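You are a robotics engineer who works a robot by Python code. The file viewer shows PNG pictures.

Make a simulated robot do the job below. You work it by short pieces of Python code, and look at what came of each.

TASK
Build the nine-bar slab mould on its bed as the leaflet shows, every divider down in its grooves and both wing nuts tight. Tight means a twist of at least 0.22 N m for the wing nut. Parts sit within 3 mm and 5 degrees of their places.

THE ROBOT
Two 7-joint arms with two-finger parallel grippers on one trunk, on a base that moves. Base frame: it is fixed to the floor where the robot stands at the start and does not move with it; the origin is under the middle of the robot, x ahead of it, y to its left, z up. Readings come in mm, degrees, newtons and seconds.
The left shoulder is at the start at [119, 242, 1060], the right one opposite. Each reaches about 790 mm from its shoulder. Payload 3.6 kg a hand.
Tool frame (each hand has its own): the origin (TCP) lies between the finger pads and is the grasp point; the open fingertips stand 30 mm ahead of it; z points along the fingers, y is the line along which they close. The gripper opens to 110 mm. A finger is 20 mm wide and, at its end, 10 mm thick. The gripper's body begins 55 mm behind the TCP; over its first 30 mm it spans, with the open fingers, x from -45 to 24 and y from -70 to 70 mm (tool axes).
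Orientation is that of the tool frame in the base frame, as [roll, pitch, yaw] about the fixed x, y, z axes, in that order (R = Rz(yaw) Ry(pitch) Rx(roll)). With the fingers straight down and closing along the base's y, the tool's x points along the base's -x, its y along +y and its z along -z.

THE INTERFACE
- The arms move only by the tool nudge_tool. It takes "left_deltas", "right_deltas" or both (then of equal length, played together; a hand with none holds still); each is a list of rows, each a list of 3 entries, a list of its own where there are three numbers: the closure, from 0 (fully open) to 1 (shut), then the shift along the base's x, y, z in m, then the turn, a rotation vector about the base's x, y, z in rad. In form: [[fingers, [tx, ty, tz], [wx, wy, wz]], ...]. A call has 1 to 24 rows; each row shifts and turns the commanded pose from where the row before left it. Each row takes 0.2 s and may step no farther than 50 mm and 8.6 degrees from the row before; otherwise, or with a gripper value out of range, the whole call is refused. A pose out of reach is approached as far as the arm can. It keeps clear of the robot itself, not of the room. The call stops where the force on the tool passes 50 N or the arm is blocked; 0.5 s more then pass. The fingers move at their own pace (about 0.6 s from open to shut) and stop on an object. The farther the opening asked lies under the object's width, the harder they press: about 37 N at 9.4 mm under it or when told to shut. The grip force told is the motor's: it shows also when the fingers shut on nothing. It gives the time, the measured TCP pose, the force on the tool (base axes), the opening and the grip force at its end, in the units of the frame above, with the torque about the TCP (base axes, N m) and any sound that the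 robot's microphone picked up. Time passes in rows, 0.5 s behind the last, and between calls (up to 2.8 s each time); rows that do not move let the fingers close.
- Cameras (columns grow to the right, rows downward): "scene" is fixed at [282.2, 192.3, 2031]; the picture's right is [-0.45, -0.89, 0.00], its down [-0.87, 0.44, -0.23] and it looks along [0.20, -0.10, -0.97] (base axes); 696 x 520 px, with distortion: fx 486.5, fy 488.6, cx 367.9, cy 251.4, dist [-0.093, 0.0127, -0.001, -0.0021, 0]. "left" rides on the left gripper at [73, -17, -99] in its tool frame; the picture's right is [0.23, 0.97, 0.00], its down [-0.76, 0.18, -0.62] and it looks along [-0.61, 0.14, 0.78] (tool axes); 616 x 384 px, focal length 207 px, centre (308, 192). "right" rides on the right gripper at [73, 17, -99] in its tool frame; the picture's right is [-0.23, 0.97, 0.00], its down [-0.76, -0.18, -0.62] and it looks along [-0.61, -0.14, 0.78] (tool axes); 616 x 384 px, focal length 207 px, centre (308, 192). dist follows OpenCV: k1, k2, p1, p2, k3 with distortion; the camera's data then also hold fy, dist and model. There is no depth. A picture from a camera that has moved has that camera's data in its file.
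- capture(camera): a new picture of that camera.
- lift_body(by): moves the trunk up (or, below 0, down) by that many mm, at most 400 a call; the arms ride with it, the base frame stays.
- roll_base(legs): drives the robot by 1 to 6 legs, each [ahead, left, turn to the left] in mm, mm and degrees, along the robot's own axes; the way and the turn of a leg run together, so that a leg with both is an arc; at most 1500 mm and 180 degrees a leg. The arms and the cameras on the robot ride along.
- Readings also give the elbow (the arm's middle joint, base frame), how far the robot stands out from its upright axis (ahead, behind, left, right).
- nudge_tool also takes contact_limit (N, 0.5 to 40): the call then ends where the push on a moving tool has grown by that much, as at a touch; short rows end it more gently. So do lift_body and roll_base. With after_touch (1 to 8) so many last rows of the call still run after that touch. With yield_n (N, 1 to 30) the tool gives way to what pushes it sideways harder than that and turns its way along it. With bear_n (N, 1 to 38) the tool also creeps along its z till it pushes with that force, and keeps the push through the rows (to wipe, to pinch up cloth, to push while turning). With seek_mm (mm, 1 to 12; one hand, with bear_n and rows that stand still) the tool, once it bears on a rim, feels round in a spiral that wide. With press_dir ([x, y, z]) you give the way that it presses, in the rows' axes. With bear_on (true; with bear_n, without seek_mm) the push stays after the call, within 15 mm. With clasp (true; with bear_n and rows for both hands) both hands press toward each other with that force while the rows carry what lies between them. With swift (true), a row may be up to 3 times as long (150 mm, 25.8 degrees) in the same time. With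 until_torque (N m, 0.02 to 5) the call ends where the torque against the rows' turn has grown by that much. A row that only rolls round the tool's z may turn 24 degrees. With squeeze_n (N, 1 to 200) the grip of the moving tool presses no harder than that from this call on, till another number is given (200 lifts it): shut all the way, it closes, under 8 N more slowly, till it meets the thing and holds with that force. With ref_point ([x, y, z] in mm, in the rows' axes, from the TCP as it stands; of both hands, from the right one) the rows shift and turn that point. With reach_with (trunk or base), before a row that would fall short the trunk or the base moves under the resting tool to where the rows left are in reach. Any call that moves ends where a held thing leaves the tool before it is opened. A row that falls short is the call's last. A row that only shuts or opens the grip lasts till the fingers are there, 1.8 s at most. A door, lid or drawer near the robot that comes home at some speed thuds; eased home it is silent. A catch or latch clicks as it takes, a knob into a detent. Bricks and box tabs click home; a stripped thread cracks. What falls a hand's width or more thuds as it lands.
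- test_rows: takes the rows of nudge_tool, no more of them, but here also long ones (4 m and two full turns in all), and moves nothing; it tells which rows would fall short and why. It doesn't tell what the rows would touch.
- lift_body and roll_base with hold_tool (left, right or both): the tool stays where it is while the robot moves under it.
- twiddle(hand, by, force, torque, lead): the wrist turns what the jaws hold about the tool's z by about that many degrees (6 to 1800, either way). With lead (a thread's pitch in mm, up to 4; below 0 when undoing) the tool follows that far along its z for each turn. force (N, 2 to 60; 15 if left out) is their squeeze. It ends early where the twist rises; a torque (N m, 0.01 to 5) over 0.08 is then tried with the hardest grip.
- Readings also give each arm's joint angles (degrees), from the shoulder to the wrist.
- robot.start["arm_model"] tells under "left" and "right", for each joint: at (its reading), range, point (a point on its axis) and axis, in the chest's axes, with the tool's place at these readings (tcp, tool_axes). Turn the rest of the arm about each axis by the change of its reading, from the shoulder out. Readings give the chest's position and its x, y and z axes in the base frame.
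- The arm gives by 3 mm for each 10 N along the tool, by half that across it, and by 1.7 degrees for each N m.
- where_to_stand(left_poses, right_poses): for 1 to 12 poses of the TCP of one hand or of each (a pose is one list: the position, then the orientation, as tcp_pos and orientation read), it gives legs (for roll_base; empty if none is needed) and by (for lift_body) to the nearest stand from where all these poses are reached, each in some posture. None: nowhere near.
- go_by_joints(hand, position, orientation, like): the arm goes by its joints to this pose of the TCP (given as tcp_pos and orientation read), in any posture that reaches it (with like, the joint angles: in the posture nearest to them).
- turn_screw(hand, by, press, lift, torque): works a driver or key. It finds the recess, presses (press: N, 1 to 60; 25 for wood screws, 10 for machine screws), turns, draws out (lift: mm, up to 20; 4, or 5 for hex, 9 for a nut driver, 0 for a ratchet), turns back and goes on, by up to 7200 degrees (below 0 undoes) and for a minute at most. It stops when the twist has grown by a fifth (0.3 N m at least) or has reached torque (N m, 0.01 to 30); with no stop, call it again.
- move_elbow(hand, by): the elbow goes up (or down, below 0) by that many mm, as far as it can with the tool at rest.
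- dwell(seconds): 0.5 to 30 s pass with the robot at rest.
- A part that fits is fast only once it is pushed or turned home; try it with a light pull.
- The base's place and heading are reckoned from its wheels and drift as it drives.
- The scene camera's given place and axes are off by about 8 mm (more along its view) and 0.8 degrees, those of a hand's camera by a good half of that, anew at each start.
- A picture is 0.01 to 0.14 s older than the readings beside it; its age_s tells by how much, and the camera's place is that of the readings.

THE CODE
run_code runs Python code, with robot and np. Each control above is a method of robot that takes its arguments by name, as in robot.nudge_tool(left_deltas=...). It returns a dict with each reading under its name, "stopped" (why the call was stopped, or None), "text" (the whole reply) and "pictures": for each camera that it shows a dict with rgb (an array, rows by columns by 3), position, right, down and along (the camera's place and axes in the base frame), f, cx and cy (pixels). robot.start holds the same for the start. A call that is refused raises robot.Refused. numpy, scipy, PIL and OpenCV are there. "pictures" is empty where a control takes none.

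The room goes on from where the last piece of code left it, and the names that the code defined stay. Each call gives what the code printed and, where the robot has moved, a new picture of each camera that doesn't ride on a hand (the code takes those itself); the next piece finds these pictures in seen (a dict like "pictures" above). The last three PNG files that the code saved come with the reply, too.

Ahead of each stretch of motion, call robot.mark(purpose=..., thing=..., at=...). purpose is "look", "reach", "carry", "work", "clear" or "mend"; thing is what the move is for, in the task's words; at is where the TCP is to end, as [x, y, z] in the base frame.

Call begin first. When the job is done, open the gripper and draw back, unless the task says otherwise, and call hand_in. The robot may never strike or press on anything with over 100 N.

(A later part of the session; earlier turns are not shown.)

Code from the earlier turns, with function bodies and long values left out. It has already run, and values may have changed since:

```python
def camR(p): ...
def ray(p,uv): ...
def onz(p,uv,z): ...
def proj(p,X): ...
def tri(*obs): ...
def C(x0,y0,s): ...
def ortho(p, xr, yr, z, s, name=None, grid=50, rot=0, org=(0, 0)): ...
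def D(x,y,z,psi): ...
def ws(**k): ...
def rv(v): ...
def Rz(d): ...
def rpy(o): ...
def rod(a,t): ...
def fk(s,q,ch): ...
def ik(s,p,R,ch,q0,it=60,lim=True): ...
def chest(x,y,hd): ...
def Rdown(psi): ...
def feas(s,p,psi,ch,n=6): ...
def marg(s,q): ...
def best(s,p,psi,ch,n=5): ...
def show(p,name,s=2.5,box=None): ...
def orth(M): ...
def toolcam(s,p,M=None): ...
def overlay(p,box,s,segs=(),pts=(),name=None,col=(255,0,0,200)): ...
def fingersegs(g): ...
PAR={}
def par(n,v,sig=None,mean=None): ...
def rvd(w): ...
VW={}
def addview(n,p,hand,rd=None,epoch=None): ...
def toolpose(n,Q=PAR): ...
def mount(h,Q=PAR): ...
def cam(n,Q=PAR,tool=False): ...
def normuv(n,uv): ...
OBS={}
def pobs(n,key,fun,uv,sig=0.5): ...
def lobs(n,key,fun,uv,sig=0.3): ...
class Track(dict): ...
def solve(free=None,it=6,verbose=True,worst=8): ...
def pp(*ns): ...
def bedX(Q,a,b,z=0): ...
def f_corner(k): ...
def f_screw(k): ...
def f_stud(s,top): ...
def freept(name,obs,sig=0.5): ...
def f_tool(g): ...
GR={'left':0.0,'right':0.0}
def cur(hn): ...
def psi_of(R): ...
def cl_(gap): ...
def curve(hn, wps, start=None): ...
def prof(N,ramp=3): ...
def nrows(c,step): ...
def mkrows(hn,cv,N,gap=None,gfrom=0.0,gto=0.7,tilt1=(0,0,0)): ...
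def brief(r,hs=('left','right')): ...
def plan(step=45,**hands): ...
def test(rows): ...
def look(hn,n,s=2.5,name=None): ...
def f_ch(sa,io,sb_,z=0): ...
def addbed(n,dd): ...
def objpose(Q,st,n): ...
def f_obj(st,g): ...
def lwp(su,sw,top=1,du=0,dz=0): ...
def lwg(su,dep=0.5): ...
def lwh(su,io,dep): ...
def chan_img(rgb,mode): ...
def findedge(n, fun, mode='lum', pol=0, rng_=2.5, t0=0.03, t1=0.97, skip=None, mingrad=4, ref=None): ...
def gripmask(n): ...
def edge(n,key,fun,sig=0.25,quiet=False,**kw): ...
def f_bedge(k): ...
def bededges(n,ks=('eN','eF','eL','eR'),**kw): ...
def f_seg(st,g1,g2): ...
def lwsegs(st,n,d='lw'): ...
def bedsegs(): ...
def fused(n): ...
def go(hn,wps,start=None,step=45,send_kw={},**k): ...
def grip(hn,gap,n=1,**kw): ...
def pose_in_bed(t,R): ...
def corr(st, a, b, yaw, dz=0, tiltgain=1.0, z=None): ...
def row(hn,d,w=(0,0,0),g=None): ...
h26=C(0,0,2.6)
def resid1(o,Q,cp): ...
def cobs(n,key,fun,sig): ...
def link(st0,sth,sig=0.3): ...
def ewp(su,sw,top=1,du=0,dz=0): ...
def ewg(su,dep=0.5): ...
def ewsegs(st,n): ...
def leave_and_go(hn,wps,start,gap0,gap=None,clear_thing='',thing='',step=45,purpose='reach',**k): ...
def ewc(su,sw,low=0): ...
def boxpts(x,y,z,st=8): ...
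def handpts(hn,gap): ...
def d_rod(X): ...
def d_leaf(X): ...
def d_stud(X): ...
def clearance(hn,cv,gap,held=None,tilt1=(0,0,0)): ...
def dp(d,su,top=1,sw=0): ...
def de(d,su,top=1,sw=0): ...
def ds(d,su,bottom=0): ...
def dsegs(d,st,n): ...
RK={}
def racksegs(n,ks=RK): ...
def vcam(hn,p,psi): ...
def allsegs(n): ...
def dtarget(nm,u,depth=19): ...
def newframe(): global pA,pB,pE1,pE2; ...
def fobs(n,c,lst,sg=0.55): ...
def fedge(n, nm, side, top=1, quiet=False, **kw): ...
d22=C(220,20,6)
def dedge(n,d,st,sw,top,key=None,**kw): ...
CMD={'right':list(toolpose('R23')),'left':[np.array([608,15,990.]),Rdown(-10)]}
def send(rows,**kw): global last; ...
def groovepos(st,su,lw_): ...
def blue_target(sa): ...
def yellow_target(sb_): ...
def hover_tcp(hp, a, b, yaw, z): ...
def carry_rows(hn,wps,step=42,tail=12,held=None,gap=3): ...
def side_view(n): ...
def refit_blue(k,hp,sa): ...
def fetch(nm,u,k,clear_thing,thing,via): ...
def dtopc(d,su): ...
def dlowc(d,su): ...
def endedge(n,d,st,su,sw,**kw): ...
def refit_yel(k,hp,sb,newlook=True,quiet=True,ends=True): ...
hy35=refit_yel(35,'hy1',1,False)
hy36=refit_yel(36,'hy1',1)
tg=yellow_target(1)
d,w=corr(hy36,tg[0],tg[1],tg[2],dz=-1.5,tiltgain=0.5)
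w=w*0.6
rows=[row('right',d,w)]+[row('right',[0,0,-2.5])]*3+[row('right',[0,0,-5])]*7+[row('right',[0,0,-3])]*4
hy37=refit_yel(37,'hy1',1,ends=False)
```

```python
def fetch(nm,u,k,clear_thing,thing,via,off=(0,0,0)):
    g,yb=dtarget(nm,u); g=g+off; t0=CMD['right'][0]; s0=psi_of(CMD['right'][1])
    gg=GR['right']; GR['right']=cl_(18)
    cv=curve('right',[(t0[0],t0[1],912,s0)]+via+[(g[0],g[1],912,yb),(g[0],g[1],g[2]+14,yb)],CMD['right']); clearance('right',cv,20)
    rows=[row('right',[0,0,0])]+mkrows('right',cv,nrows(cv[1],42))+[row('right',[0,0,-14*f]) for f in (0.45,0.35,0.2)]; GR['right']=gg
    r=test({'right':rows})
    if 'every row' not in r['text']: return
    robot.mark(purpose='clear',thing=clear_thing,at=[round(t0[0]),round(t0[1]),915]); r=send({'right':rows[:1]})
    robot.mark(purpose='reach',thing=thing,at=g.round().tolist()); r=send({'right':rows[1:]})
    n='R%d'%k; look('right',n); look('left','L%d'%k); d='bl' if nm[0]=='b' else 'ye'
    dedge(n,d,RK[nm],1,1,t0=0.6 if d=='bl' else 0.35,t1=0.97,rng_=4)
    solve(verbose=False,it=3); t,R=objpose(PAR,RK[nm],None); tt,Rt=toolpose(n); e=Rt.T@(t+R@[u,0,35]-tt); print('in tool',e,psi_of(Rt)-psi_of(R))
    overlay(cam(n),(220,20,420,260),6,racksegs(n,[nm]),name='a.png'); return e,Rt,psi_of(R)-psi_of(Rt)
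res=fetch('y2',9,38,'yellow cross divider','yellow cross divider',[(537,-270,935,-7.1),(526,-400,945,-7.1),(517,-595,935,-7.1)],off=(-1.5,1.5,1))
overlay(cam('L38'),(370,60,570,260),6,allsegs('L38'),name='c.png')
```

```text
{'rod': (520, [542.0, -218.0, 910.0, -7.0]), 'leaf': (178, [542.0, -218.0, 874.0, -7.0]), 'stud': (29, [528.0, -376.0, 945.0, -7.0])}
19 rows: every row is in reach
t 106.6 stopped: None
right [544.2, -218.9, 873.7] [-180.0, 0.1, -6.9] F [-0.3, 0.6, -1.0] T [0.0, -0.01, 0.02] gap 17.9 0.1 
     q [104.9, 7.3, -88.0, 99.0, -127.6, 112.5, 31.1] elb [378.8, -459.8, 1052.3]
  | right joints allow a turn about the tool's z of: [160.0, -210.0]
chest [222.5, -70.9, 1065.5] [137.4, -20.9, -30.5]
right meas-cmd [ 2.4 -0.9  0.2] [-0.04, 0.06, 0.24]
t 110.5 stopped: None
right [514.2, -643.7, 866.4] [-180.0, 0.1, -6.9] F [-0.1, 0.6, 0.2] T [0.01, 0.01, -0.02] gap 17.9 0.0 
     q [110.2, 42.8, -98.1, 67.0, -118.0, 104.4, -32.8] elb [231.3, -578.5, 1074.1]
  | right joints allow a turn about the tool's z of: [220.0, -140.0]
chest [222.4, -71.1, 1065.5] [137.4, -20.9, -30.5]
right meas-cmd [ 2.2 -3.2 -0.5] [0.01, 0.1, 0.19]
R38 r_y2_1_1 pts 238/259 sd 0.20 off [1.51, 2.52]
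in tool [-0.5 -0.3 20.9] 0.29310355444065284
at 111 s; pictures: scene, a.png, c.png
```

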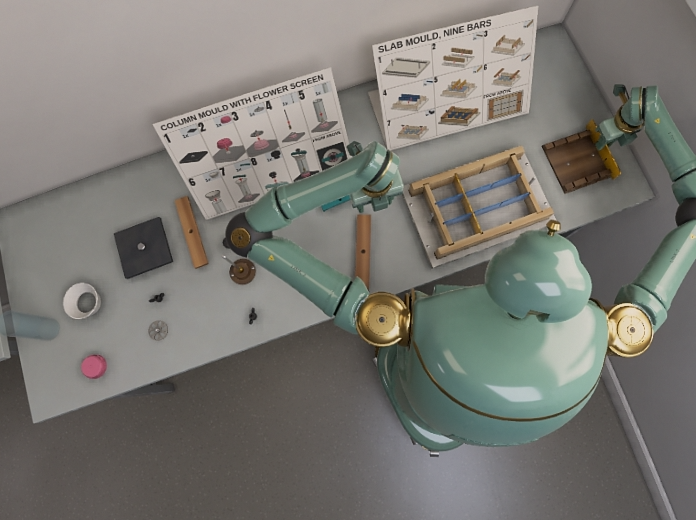

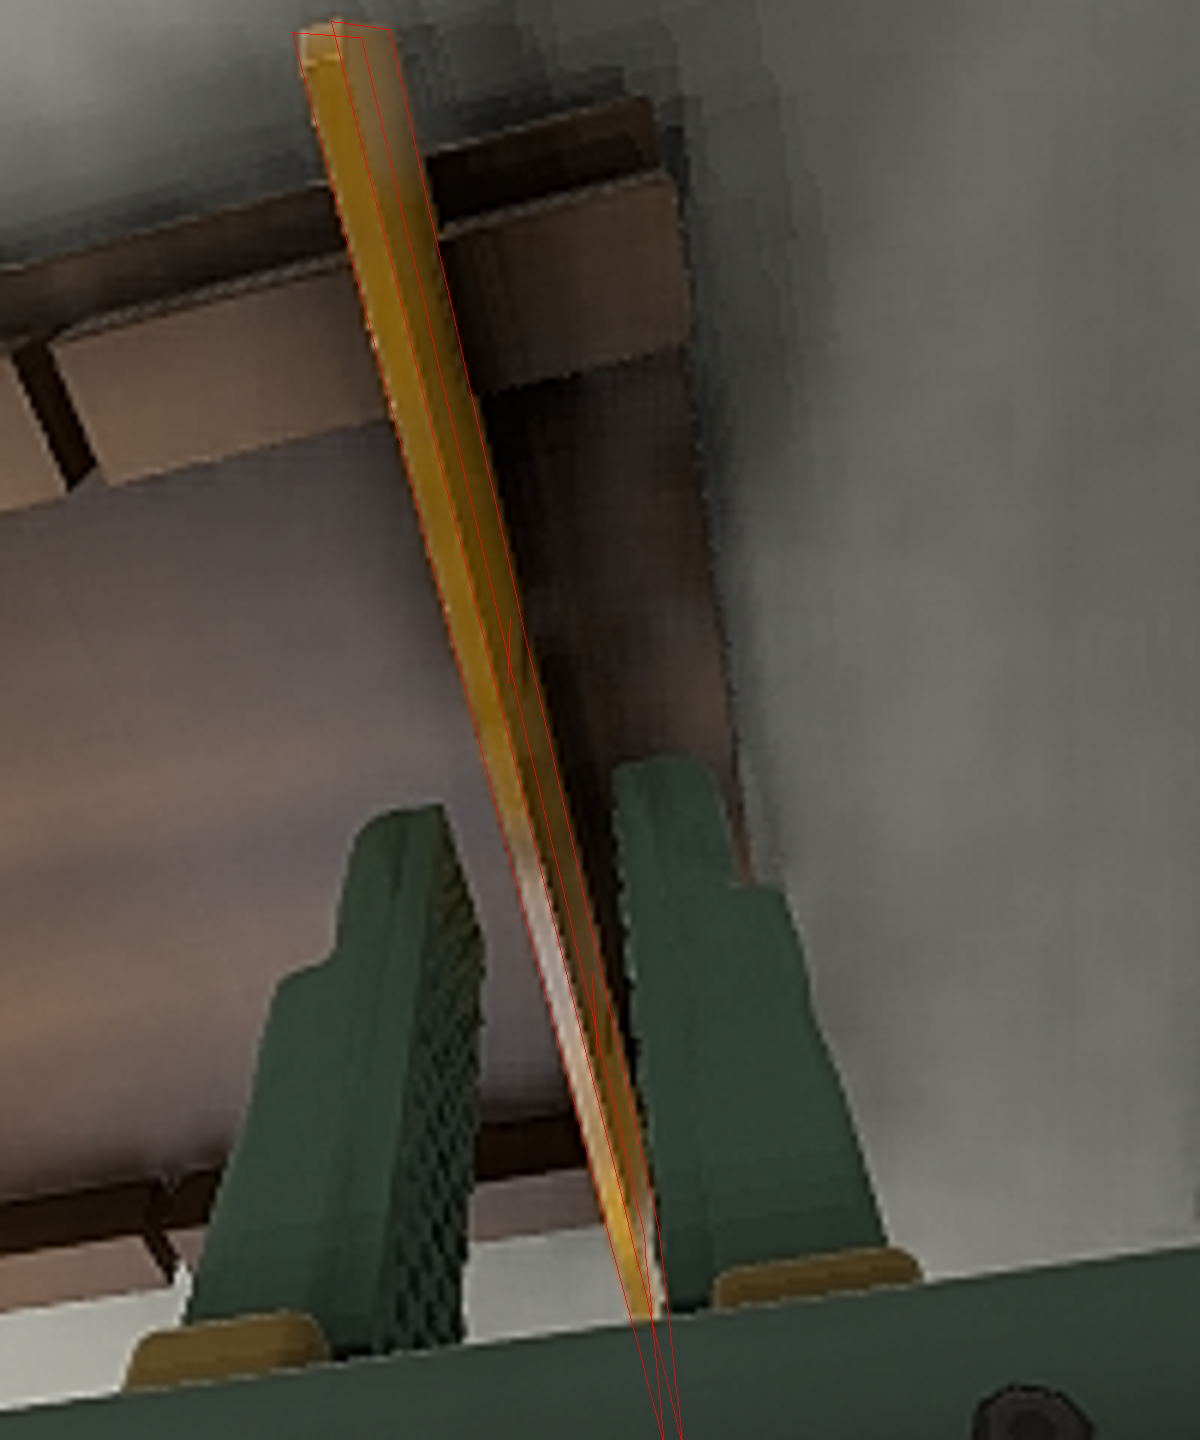

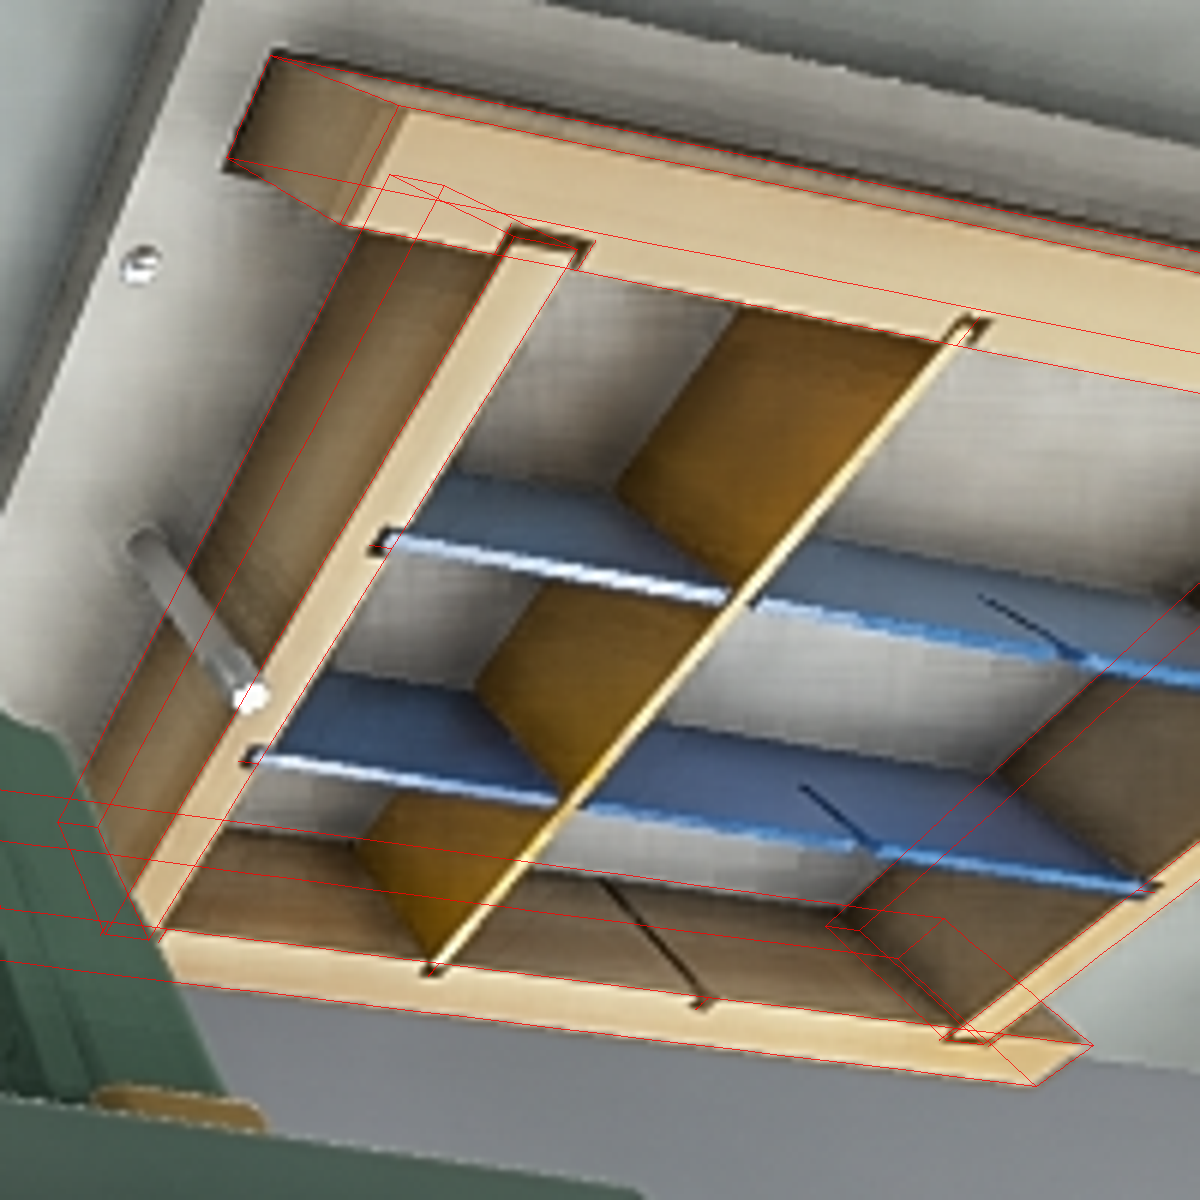

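```python
pobs('R38','y2e',f_obj(RK['y2'],dtopc('ye',1)),d22(323,62),0.6); solve(verbose=False,it=2)
t,R=objpose(PAR,RK['y2'],None)
r=grip('right',0)
look('right','R39')
tt,Rt=toolpose('R39'); h=Rt.T@(t-tt); print(h)
par('hy2',[h[0],0,h[2],0,0,0],[2,0.2,2,0.3,0.3,0.6]); hy39=('hand','hy2','R39'); link(RK['y2'],hy39)
dedge('R39','ye',hy39,1,1,t0=0.65,t1=0.97,rng_=4)
solve(verbose=False,it=3); print(PAR['hy2'])
overlay(cam('R39'),(220,10,420,210),6,dsegs('ye',hy39,'R39'),name='a.png')
```

```text
t 111.1 stopped: None
right [513.3, -642.8, 867.2] [179.9, 0.2, -7.0] F [0.6, -1.3, 0.1] T [-0.09, -0.01, -0.07] gap 1.8 36.9 
     q [110.2, 42.8, -98.1, 67.2, -118.1, 104.5, -32.5] elb [231.3, -578.5, 1074.1]
  | right joints allow a turn about the tool's z of: [220.0, -140.0]
chest [222.4, -71.2, 1065.5] [137.4, -20.9, -30.5]
right meas-cmd [ 1.3 -2.3  0.3] [-0.07, 0.21, 0.09]
[-8.7 -1.  56.7]
R39 hy2_1_1 pts 169/169 sd 0.20 off [-0.43, -0.6]
[-8.7 -0.1 56.7  0.1 -0.1  0. ]
at 111 s; pictures: scene, a.png
```

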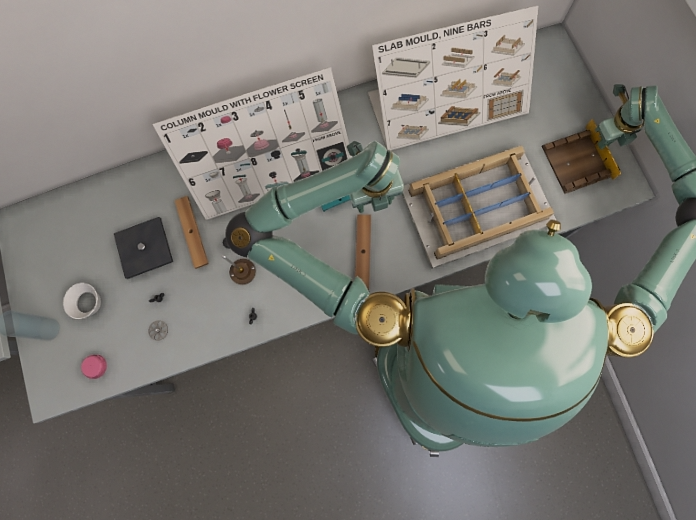

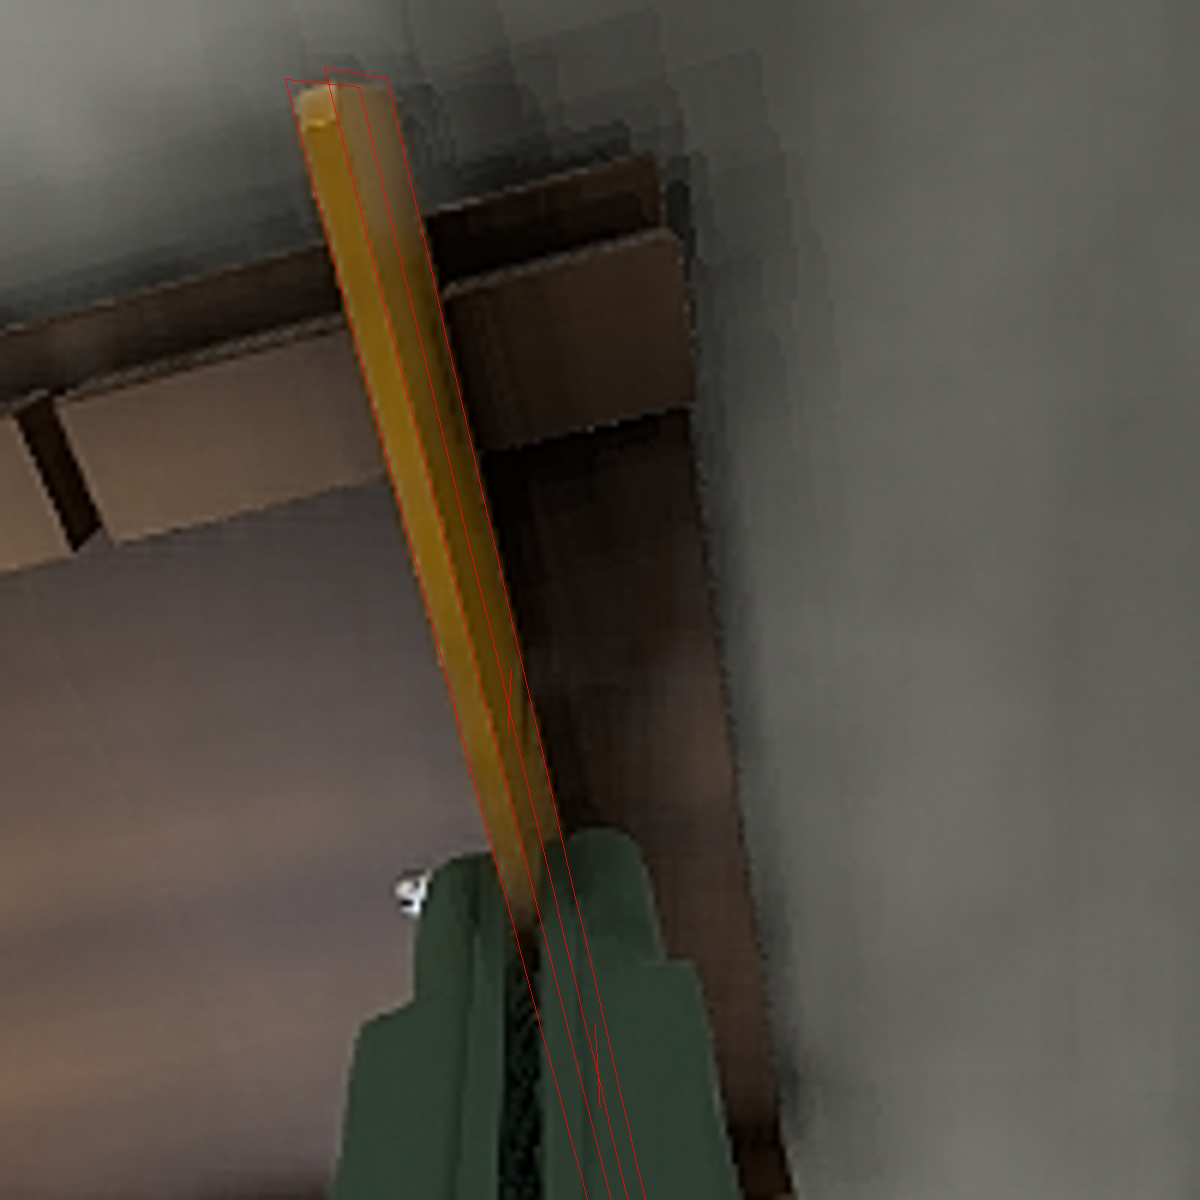

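```python
pobs('R39','y2e',f_obj(hy39,dtopc('ye',1)),C(220,10,6)(319,124),0.6); newframe(); side_view('L38'); solve(verbose=False,it=2); print(PAR['hy2'])
tg=yellow_target(-1); print(tg)
g,ps=hover_tcp(PAR['hy2'],tg[0],tg[1],tg[2],52); g=g+[-1.0,1.5,1]; print(g,ps)
heldY=((-95,76),(-2,2),(9,57)); t0=CMD['right'][0]; s0=psi_of(CMD['right'][1])
rows=carry_rows('right',[(t0[0],t0[1],900,s0),(t0[0]+1,t0[1]+22,940,s0),(520,-420,963,s0),(g[0]-4,g[1]-35,957,ps),(g[0],g[1],g[2],ps)],held=heldY)
r=test(rows)
if 'every row' in r['text']:
    robot.mark(purpose='carry',thing='yellow cross divider',at=g.round().tolist()); r=send(rows)
    hy40=refit_yel(40,'hy2',-1,quiet=False,ends=False)
    show(cam('R40'),'c.png',2.6)
    overlay(cam('R40'),(220,10,420,210),6,allsegs('R40')+dsegs('ye',hy40,'R40'),name='a.png')
    overlay(cam('L40'),(460,110,616,280),7,allsegs('L40')+dsegs('ye',hy40,'L40'),name='b.png')
```

```text
L38 eF pts 285/285 sd 0.20 off [0.0, 0.0]
L38 eL pts 158/226 sd 0.20 off [0.06, 0.03]
[-9.2 -0.1 56.7  0.  -0.1  0.5]
(np.float64(0.10048798823964233), np.float64(-40.16183420487667), np.float64(0.1678936317139398), np.float64(172.82566497101985))
[ 530.2 -295.5  929.1] -6.986017508738538
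{'rod': (601, [530.0, -298.0, 943.0, -7.0]), 'leaf': (163, [516.0, -524.0, 958.0, -7.0]), 'stud': (20, [521.0, -397.0, 963.0, -7.0])}
16 rows: every row is in reach
t 114.7 stopped: None
right [531.2, -297.7, 929.6] [179.9, 0.2, -7.0] F [0.2, 0.2, -0.3] T [0.0, 0.01, 0.0] gap 1.8 37.8 
     q [111.6, 19.4, -86.0, 102.5, -122.2, 116.3, 21.1] elb [333.0, -507.4, 1094.5]
  | right joints allow a turn about the tool's z of: [170.0, -200.0]
chest [221.3, -70.4, 1067.5] [137.4, -20.9, -30.5]
right meas-cmd [ 1.  -2.2  0.5] [-0.07, 0.21, -0.01]
R40 E1_1_1 pts 219/220 sd 0.20 off [-0.21, -0.54]
R40 E2_1_1 pts 249/249 sd 0.20 off [-0.95, -0.78]
R40 B_1_1 pts 300/300 sd 0.20 off [1.38, 1.31]
R40 A_1_1 pts 187/344 sd 0.20 off [-0.68, -0.44]
R40 hy2_1_1 pts 140/140 sd 0.20 off [-0.03, -0.09]
L40 B_-1_1 pts 133/200 sd 0.20 off [-0.09, -0.17]
L40 A_1_1 pts 129/188 sd 0.22 off [0.04, 0.03]
[0.3, -40.29, 54.06, 0.15, -0.2, -0.28] [0.04, -40.16, 0.17, 172.9] [ 1.4 -1.6  1. ] [-9.2 -0.1 56.7  0.  -0.1  0.5]
at 115 s; pictures: scene, c.png, a.png, b.png
```

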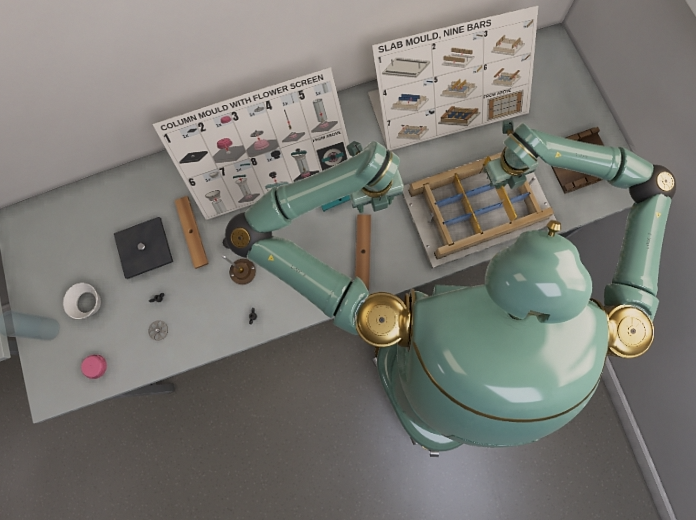

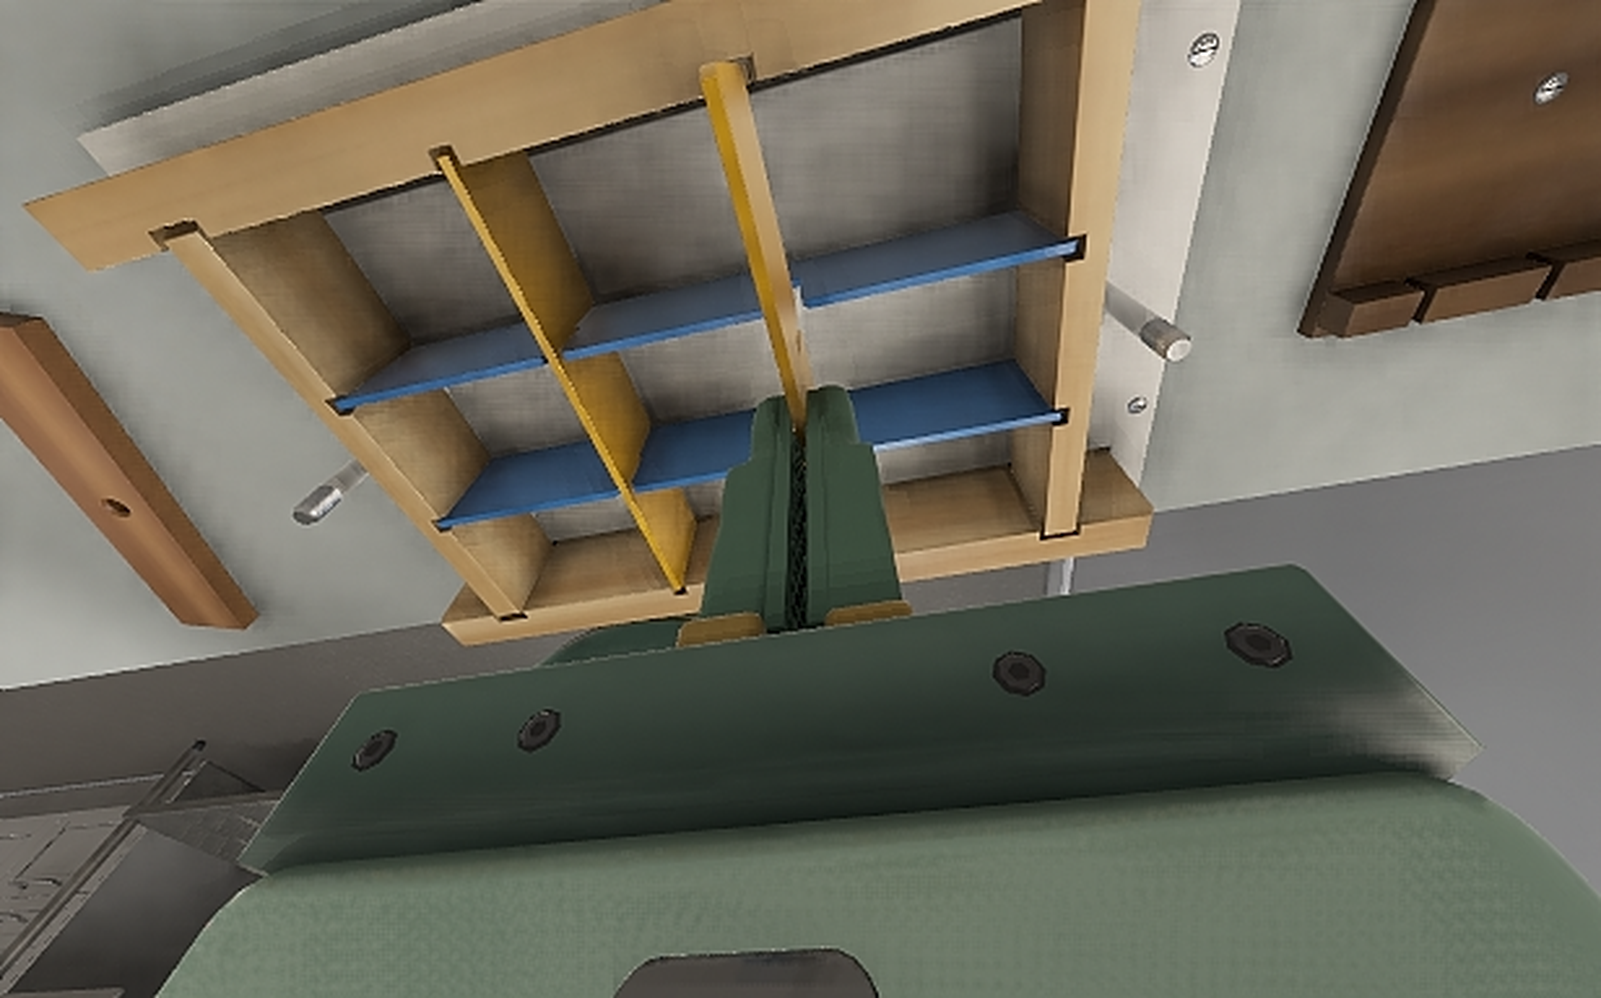

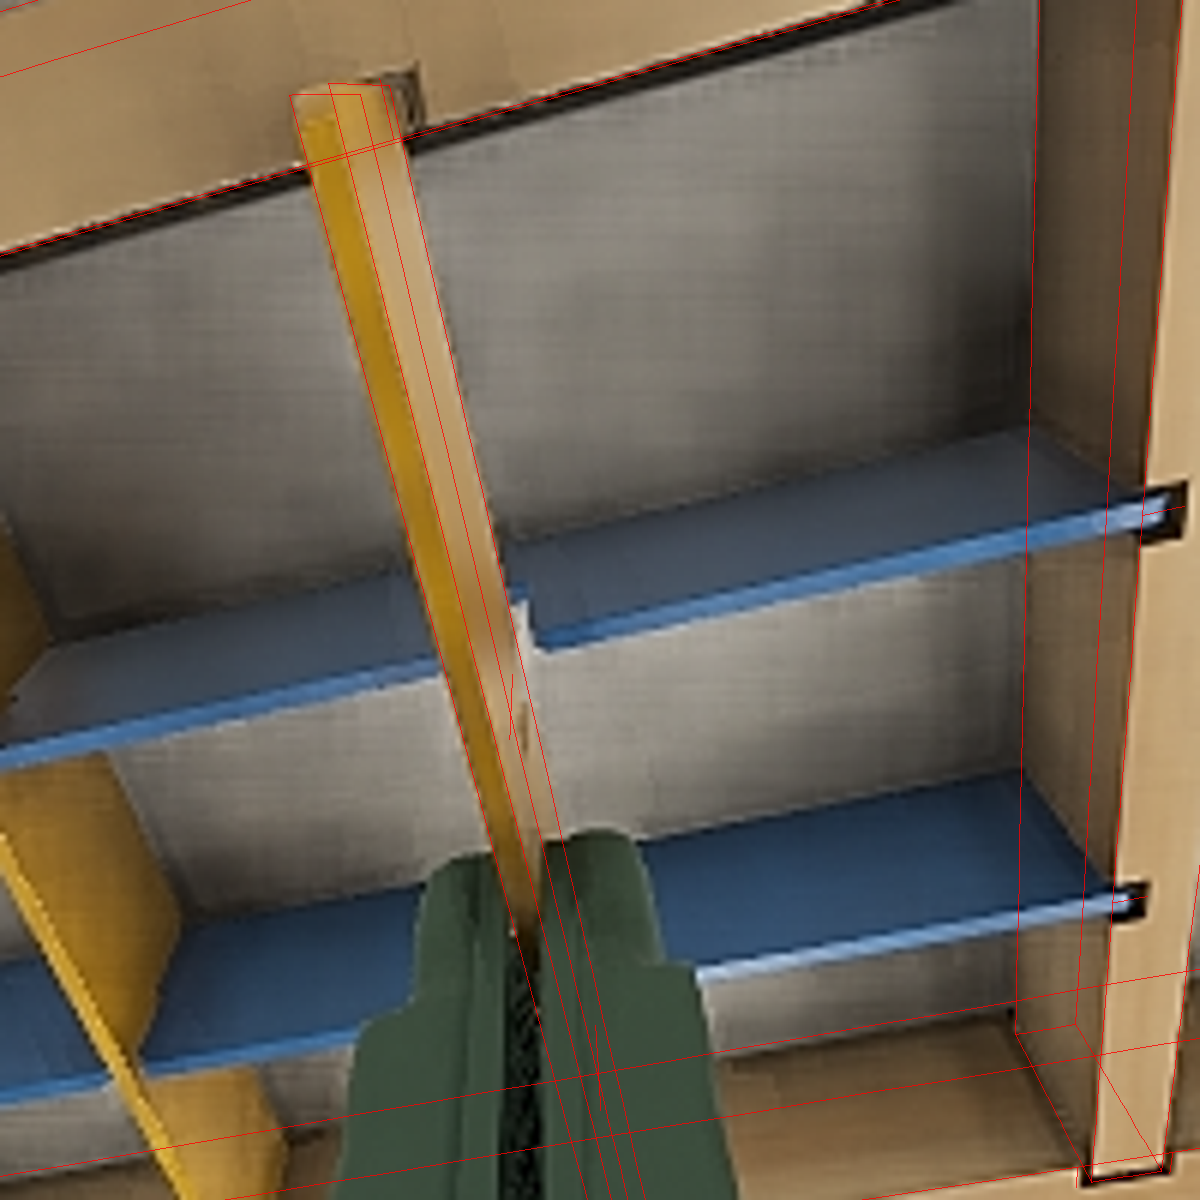

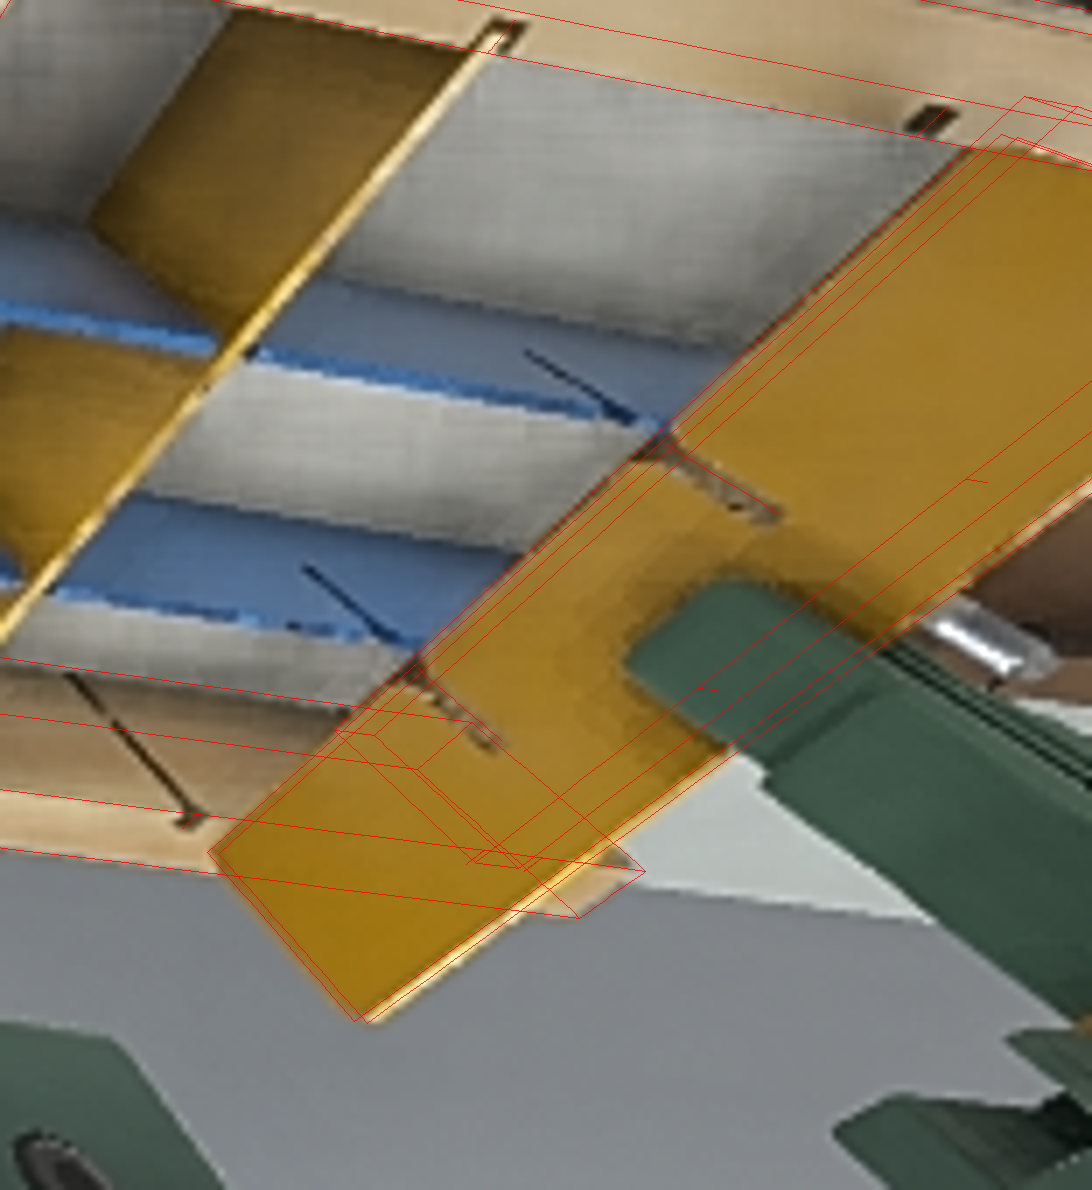

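```python
rows=[row('right',[0,-0.4,-4.5]),row('right',[0,0,-3.5])]+[row('right',[0,0,-2.5])]*3+[row('right',[0,0,-5])]*7+[row('right',[0,0,-3])]*4
r=send({'right':rows},contact_limit=8)
hy41=refit_yel(41,'hy2',-1,ends=False)
show(cam('R41'),'a.png',2.6)
show(cam('L41'),'c.png',5,(370,60,616,280))
```

```text
t 118.3 stopped: stopped in row 15 (right hand): the force on the tool changed by as much as was asked; the commanded pose now lies on the row's line, as far along as the tool got
right [532.3, -297.4, 877.4] [179.9, 0.2, -7.0] F [0.5, -0.1, 2.2] T [0.01, -0.02, 0.01] gap 1.8 37.6 
     q [105.8, 19.7, -88.9, 103.3, -125.9, 111.1, 23.9] elb [337.2, -509.2, 1061.3]
  | right joints allow a turn about the tool's z of: [170.0, -200.0]
  | stopped in row 15 (right hand): the force on the tool changed by as much as was asked; the commanded pose now lies on the row's line, as far along as the tool got
chest [221.1, -70.2, 1067.5] [137.4, -20.9, -30.5]
right meas-cmd [ 2.1 -1.5  0. ] [-0.07, 0.21, -0.01]
[0.98, -40.79, 0.49, 0.1, -0.18, -0.27] [-0.0, -40.16, 0.17, 172.88] [ 1.9 -1.8 -0.8] [-9.2 -0.1 56.7  0.  -0.1  0.5]
at 118 s; pictures: scene, a.png, c.png
```

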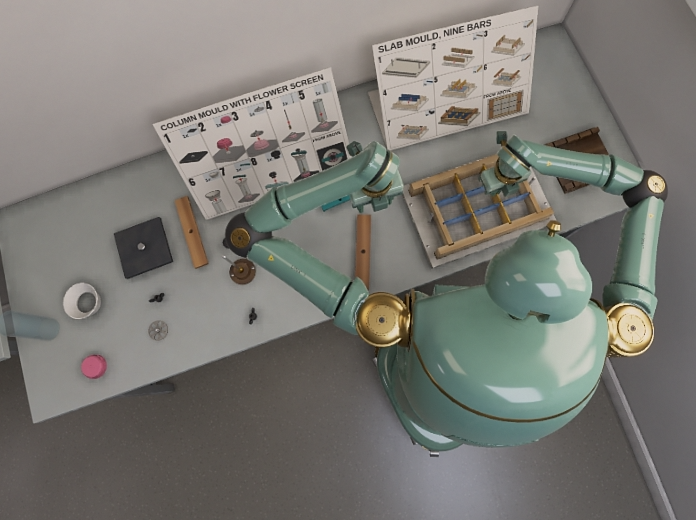

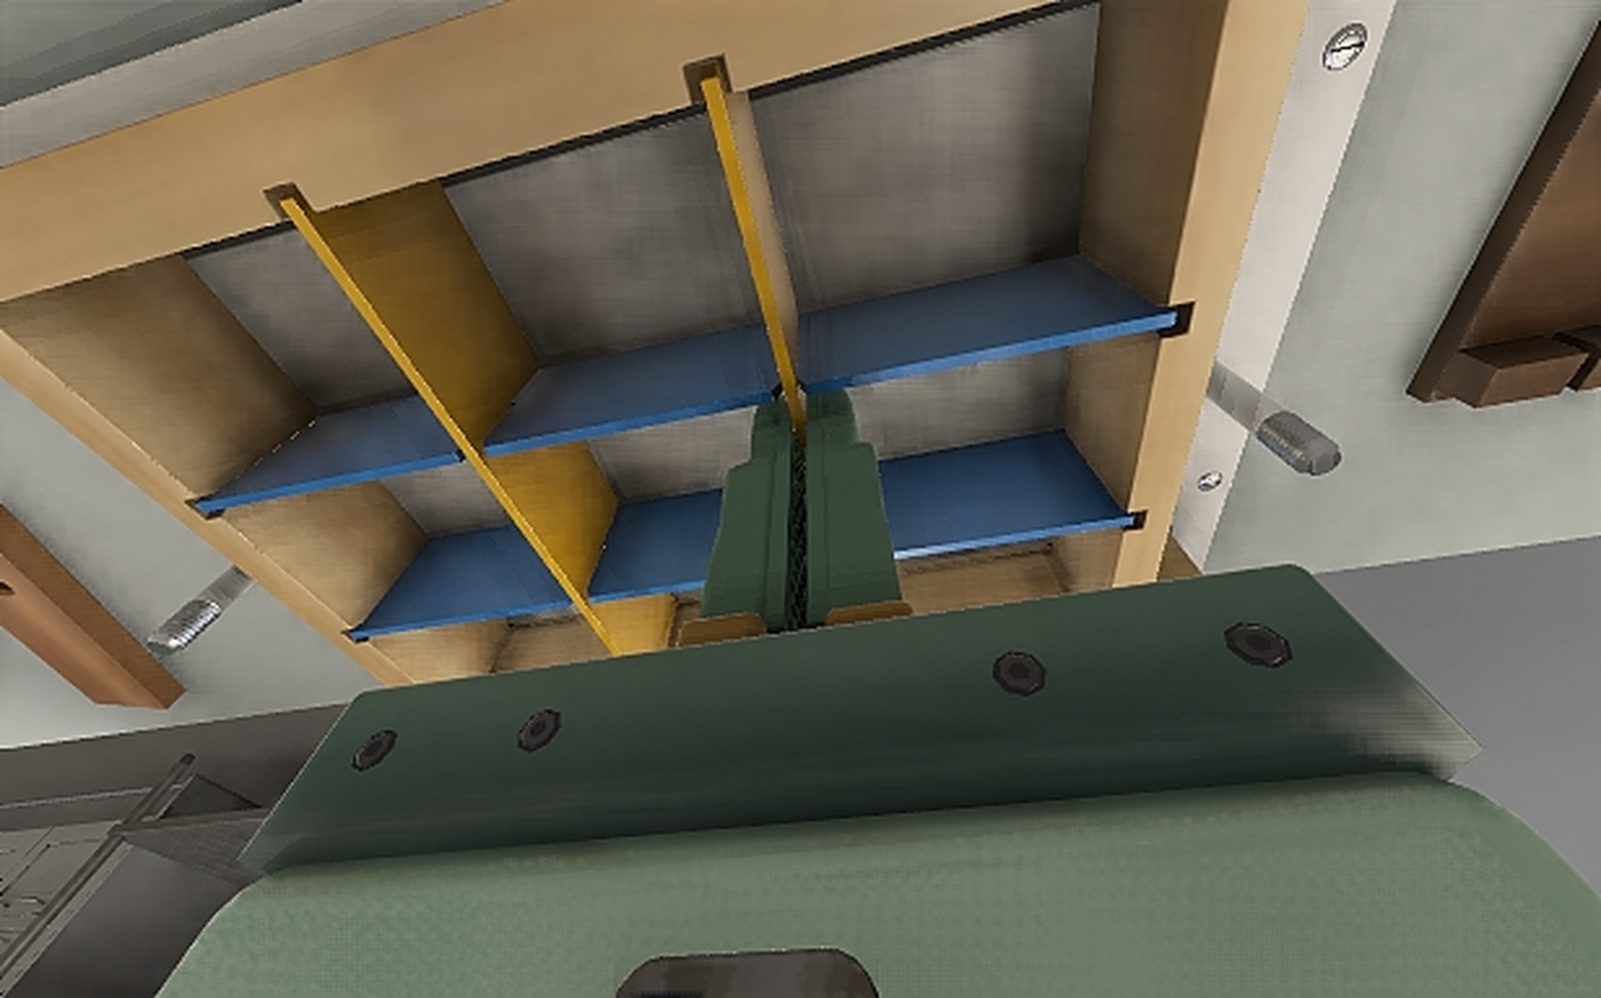

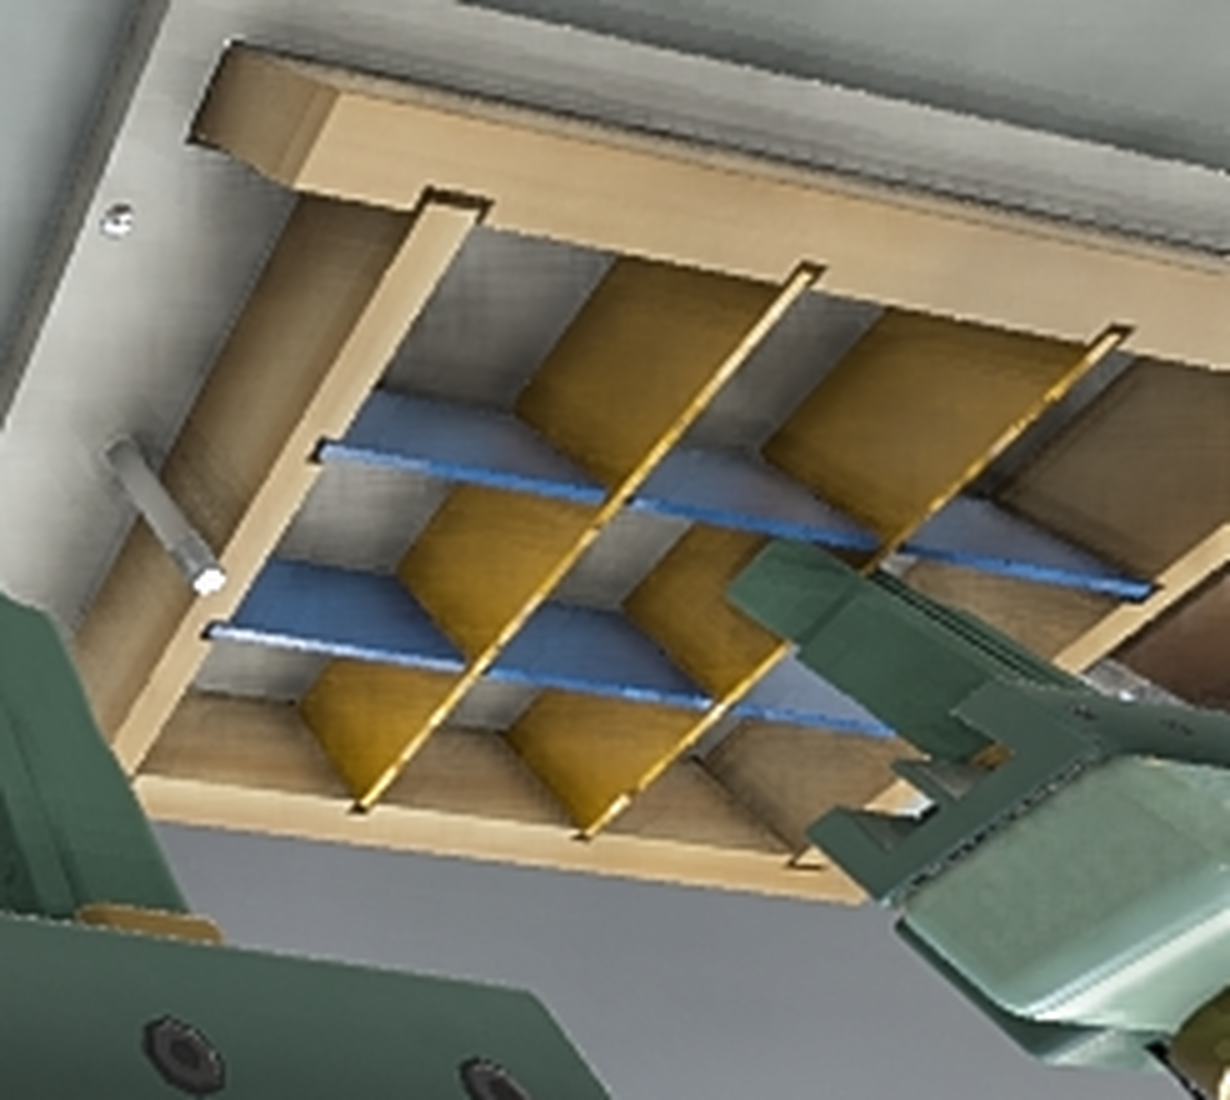

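```python
def views_of(X):
    o=[]
    for n in VW:
        if VW[n]['hand']=='scene' or VW[n]['epoch']: continue
        p=cam(n); d=(X-p['position'])@camR(p)
        if d[2]<20: continue
        uv=proj(p,X)[0]
        if 10<uv[0]<606 and 5<uv[1]<240: o.append((n,uv.round().tolist(),round(d[2])))
    return o
for X in (PAR['hole1'],PAR['hole2'],np.array([528,391,812.]),np.array([675,587,812.])): print(X,views_of(X))
show(cam('R35'),'a.png',8,(10,95,150,250))
show(cam('L41'),'b.png',2.6)
```

```text
[554.4  73.5 812.7] [('L1', [354.0, 25.0], 355), ('R2', [12.0, 209.0], 424), ('R5', [11.0, 208.0], 423), ('R6', [12.0, 208.0], 424), ('L7', [452.0, 172.0], 251), ('R7', [11.0, 208.0], 423), ('L8', [528.0, 176.0], 174), ('L9', [526.0, 177.0], 175), ('R10', [11.0, 208.0], 423), ('R11', [11.0, 208.0], 423), ('L12', [593.0, 208.0], 277), ('R12', [11.0, 208.0], 423), ('L15', [92.0, 105.0], 203), ('R15', [11.0, 208.0], 423), ('L16', [31.0, 126.0], 160), ('R16', [11.0, 208.0], 423), ('R17', [11.0, 208.0], 423), ('R20', [11.0, 208.0], 423), ('R21', [11.0, 208.0], 423), ('L22', [262.0, 137.0], 290), ('L25', [262.0, 137.0], 290), ('L26', [262.0, 137.0], 290), ('L27', [262.0, 137.0], 290), ('L28', [262.0, 137.0], 290), ('L30', [262.0, 137.0], 290), ('L31', [262.0, 137.0], 290), ('L32', [262.0, 137.0], 290), ('L33', [262.0, 137.0], 290), ('R35', [91.0, 190.0], 265), ('L35', [262.0, 137.0], 290), ('R36', [88.0, 190.0], 260), ('L36', [262.0, 137.0], 290), ('R37', [53.0, 217.0], 224), ('L37', [262.0, 136.0], 290), ('L38', [262.0, 137.0], 290), ('R40', [44.0, 195.0], 278), ('L40', [262.0, 137.0], 290), ('L41', [262.0, 137.0], 290)]
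[810.1 451.9 813.3] [('L1', [553.0, 103.0], 437)]
[528. 391. 812.] [('L7', [234.0, 240.0], 329), ('L12', [355.0, 206.0], 271), ('L13', [369.0, 238.0], 221), ('L14', [368.0, 238.0], 221), ('L17', [123.0, 49.0], 163), ('L18', [50.0, 41.0], 113), ('L19', [46.0, 38.0], 112), ('L22', [41.0, 145.0], 297), ('L25', [41.0, 145.0], 297), ('L26', [41.0, 144.0], 297), ('L27', [41.0, 144.0], 297), ('L28', [41.0, 144.0], 297), ('L30', [41.0, 144.0], 297), ('L31', [41.0, 144.0], 297), ('L32', [41.0, 144.0], 297), ('L33', [41.0, 144.0], 297), ('L35', [41.0, 144.0], 297), ('L36', [41.0, 144.0], 297), ('L37', [41.0, 144.0], 297), ('L38', [41.0, 144.0], 297), ('L40', [41.0, 144.0], 297), ('L41', [41.0, 144.0], 297)]
[675. 587. 812.] [('L7', [49.0, 205.0], 280), ('L12', [160.0, 55.0], 166), ('L13', [102.0, 50.0], 117), ('L14', [101.0, 49.0], 116), ('L17', [335.0, 205.0], 267), ('L18', [345.0, 236.0], 217), ('L19', [345.0, 235.0], 218)]
at 118 s; pictures: a.png, b.png
```

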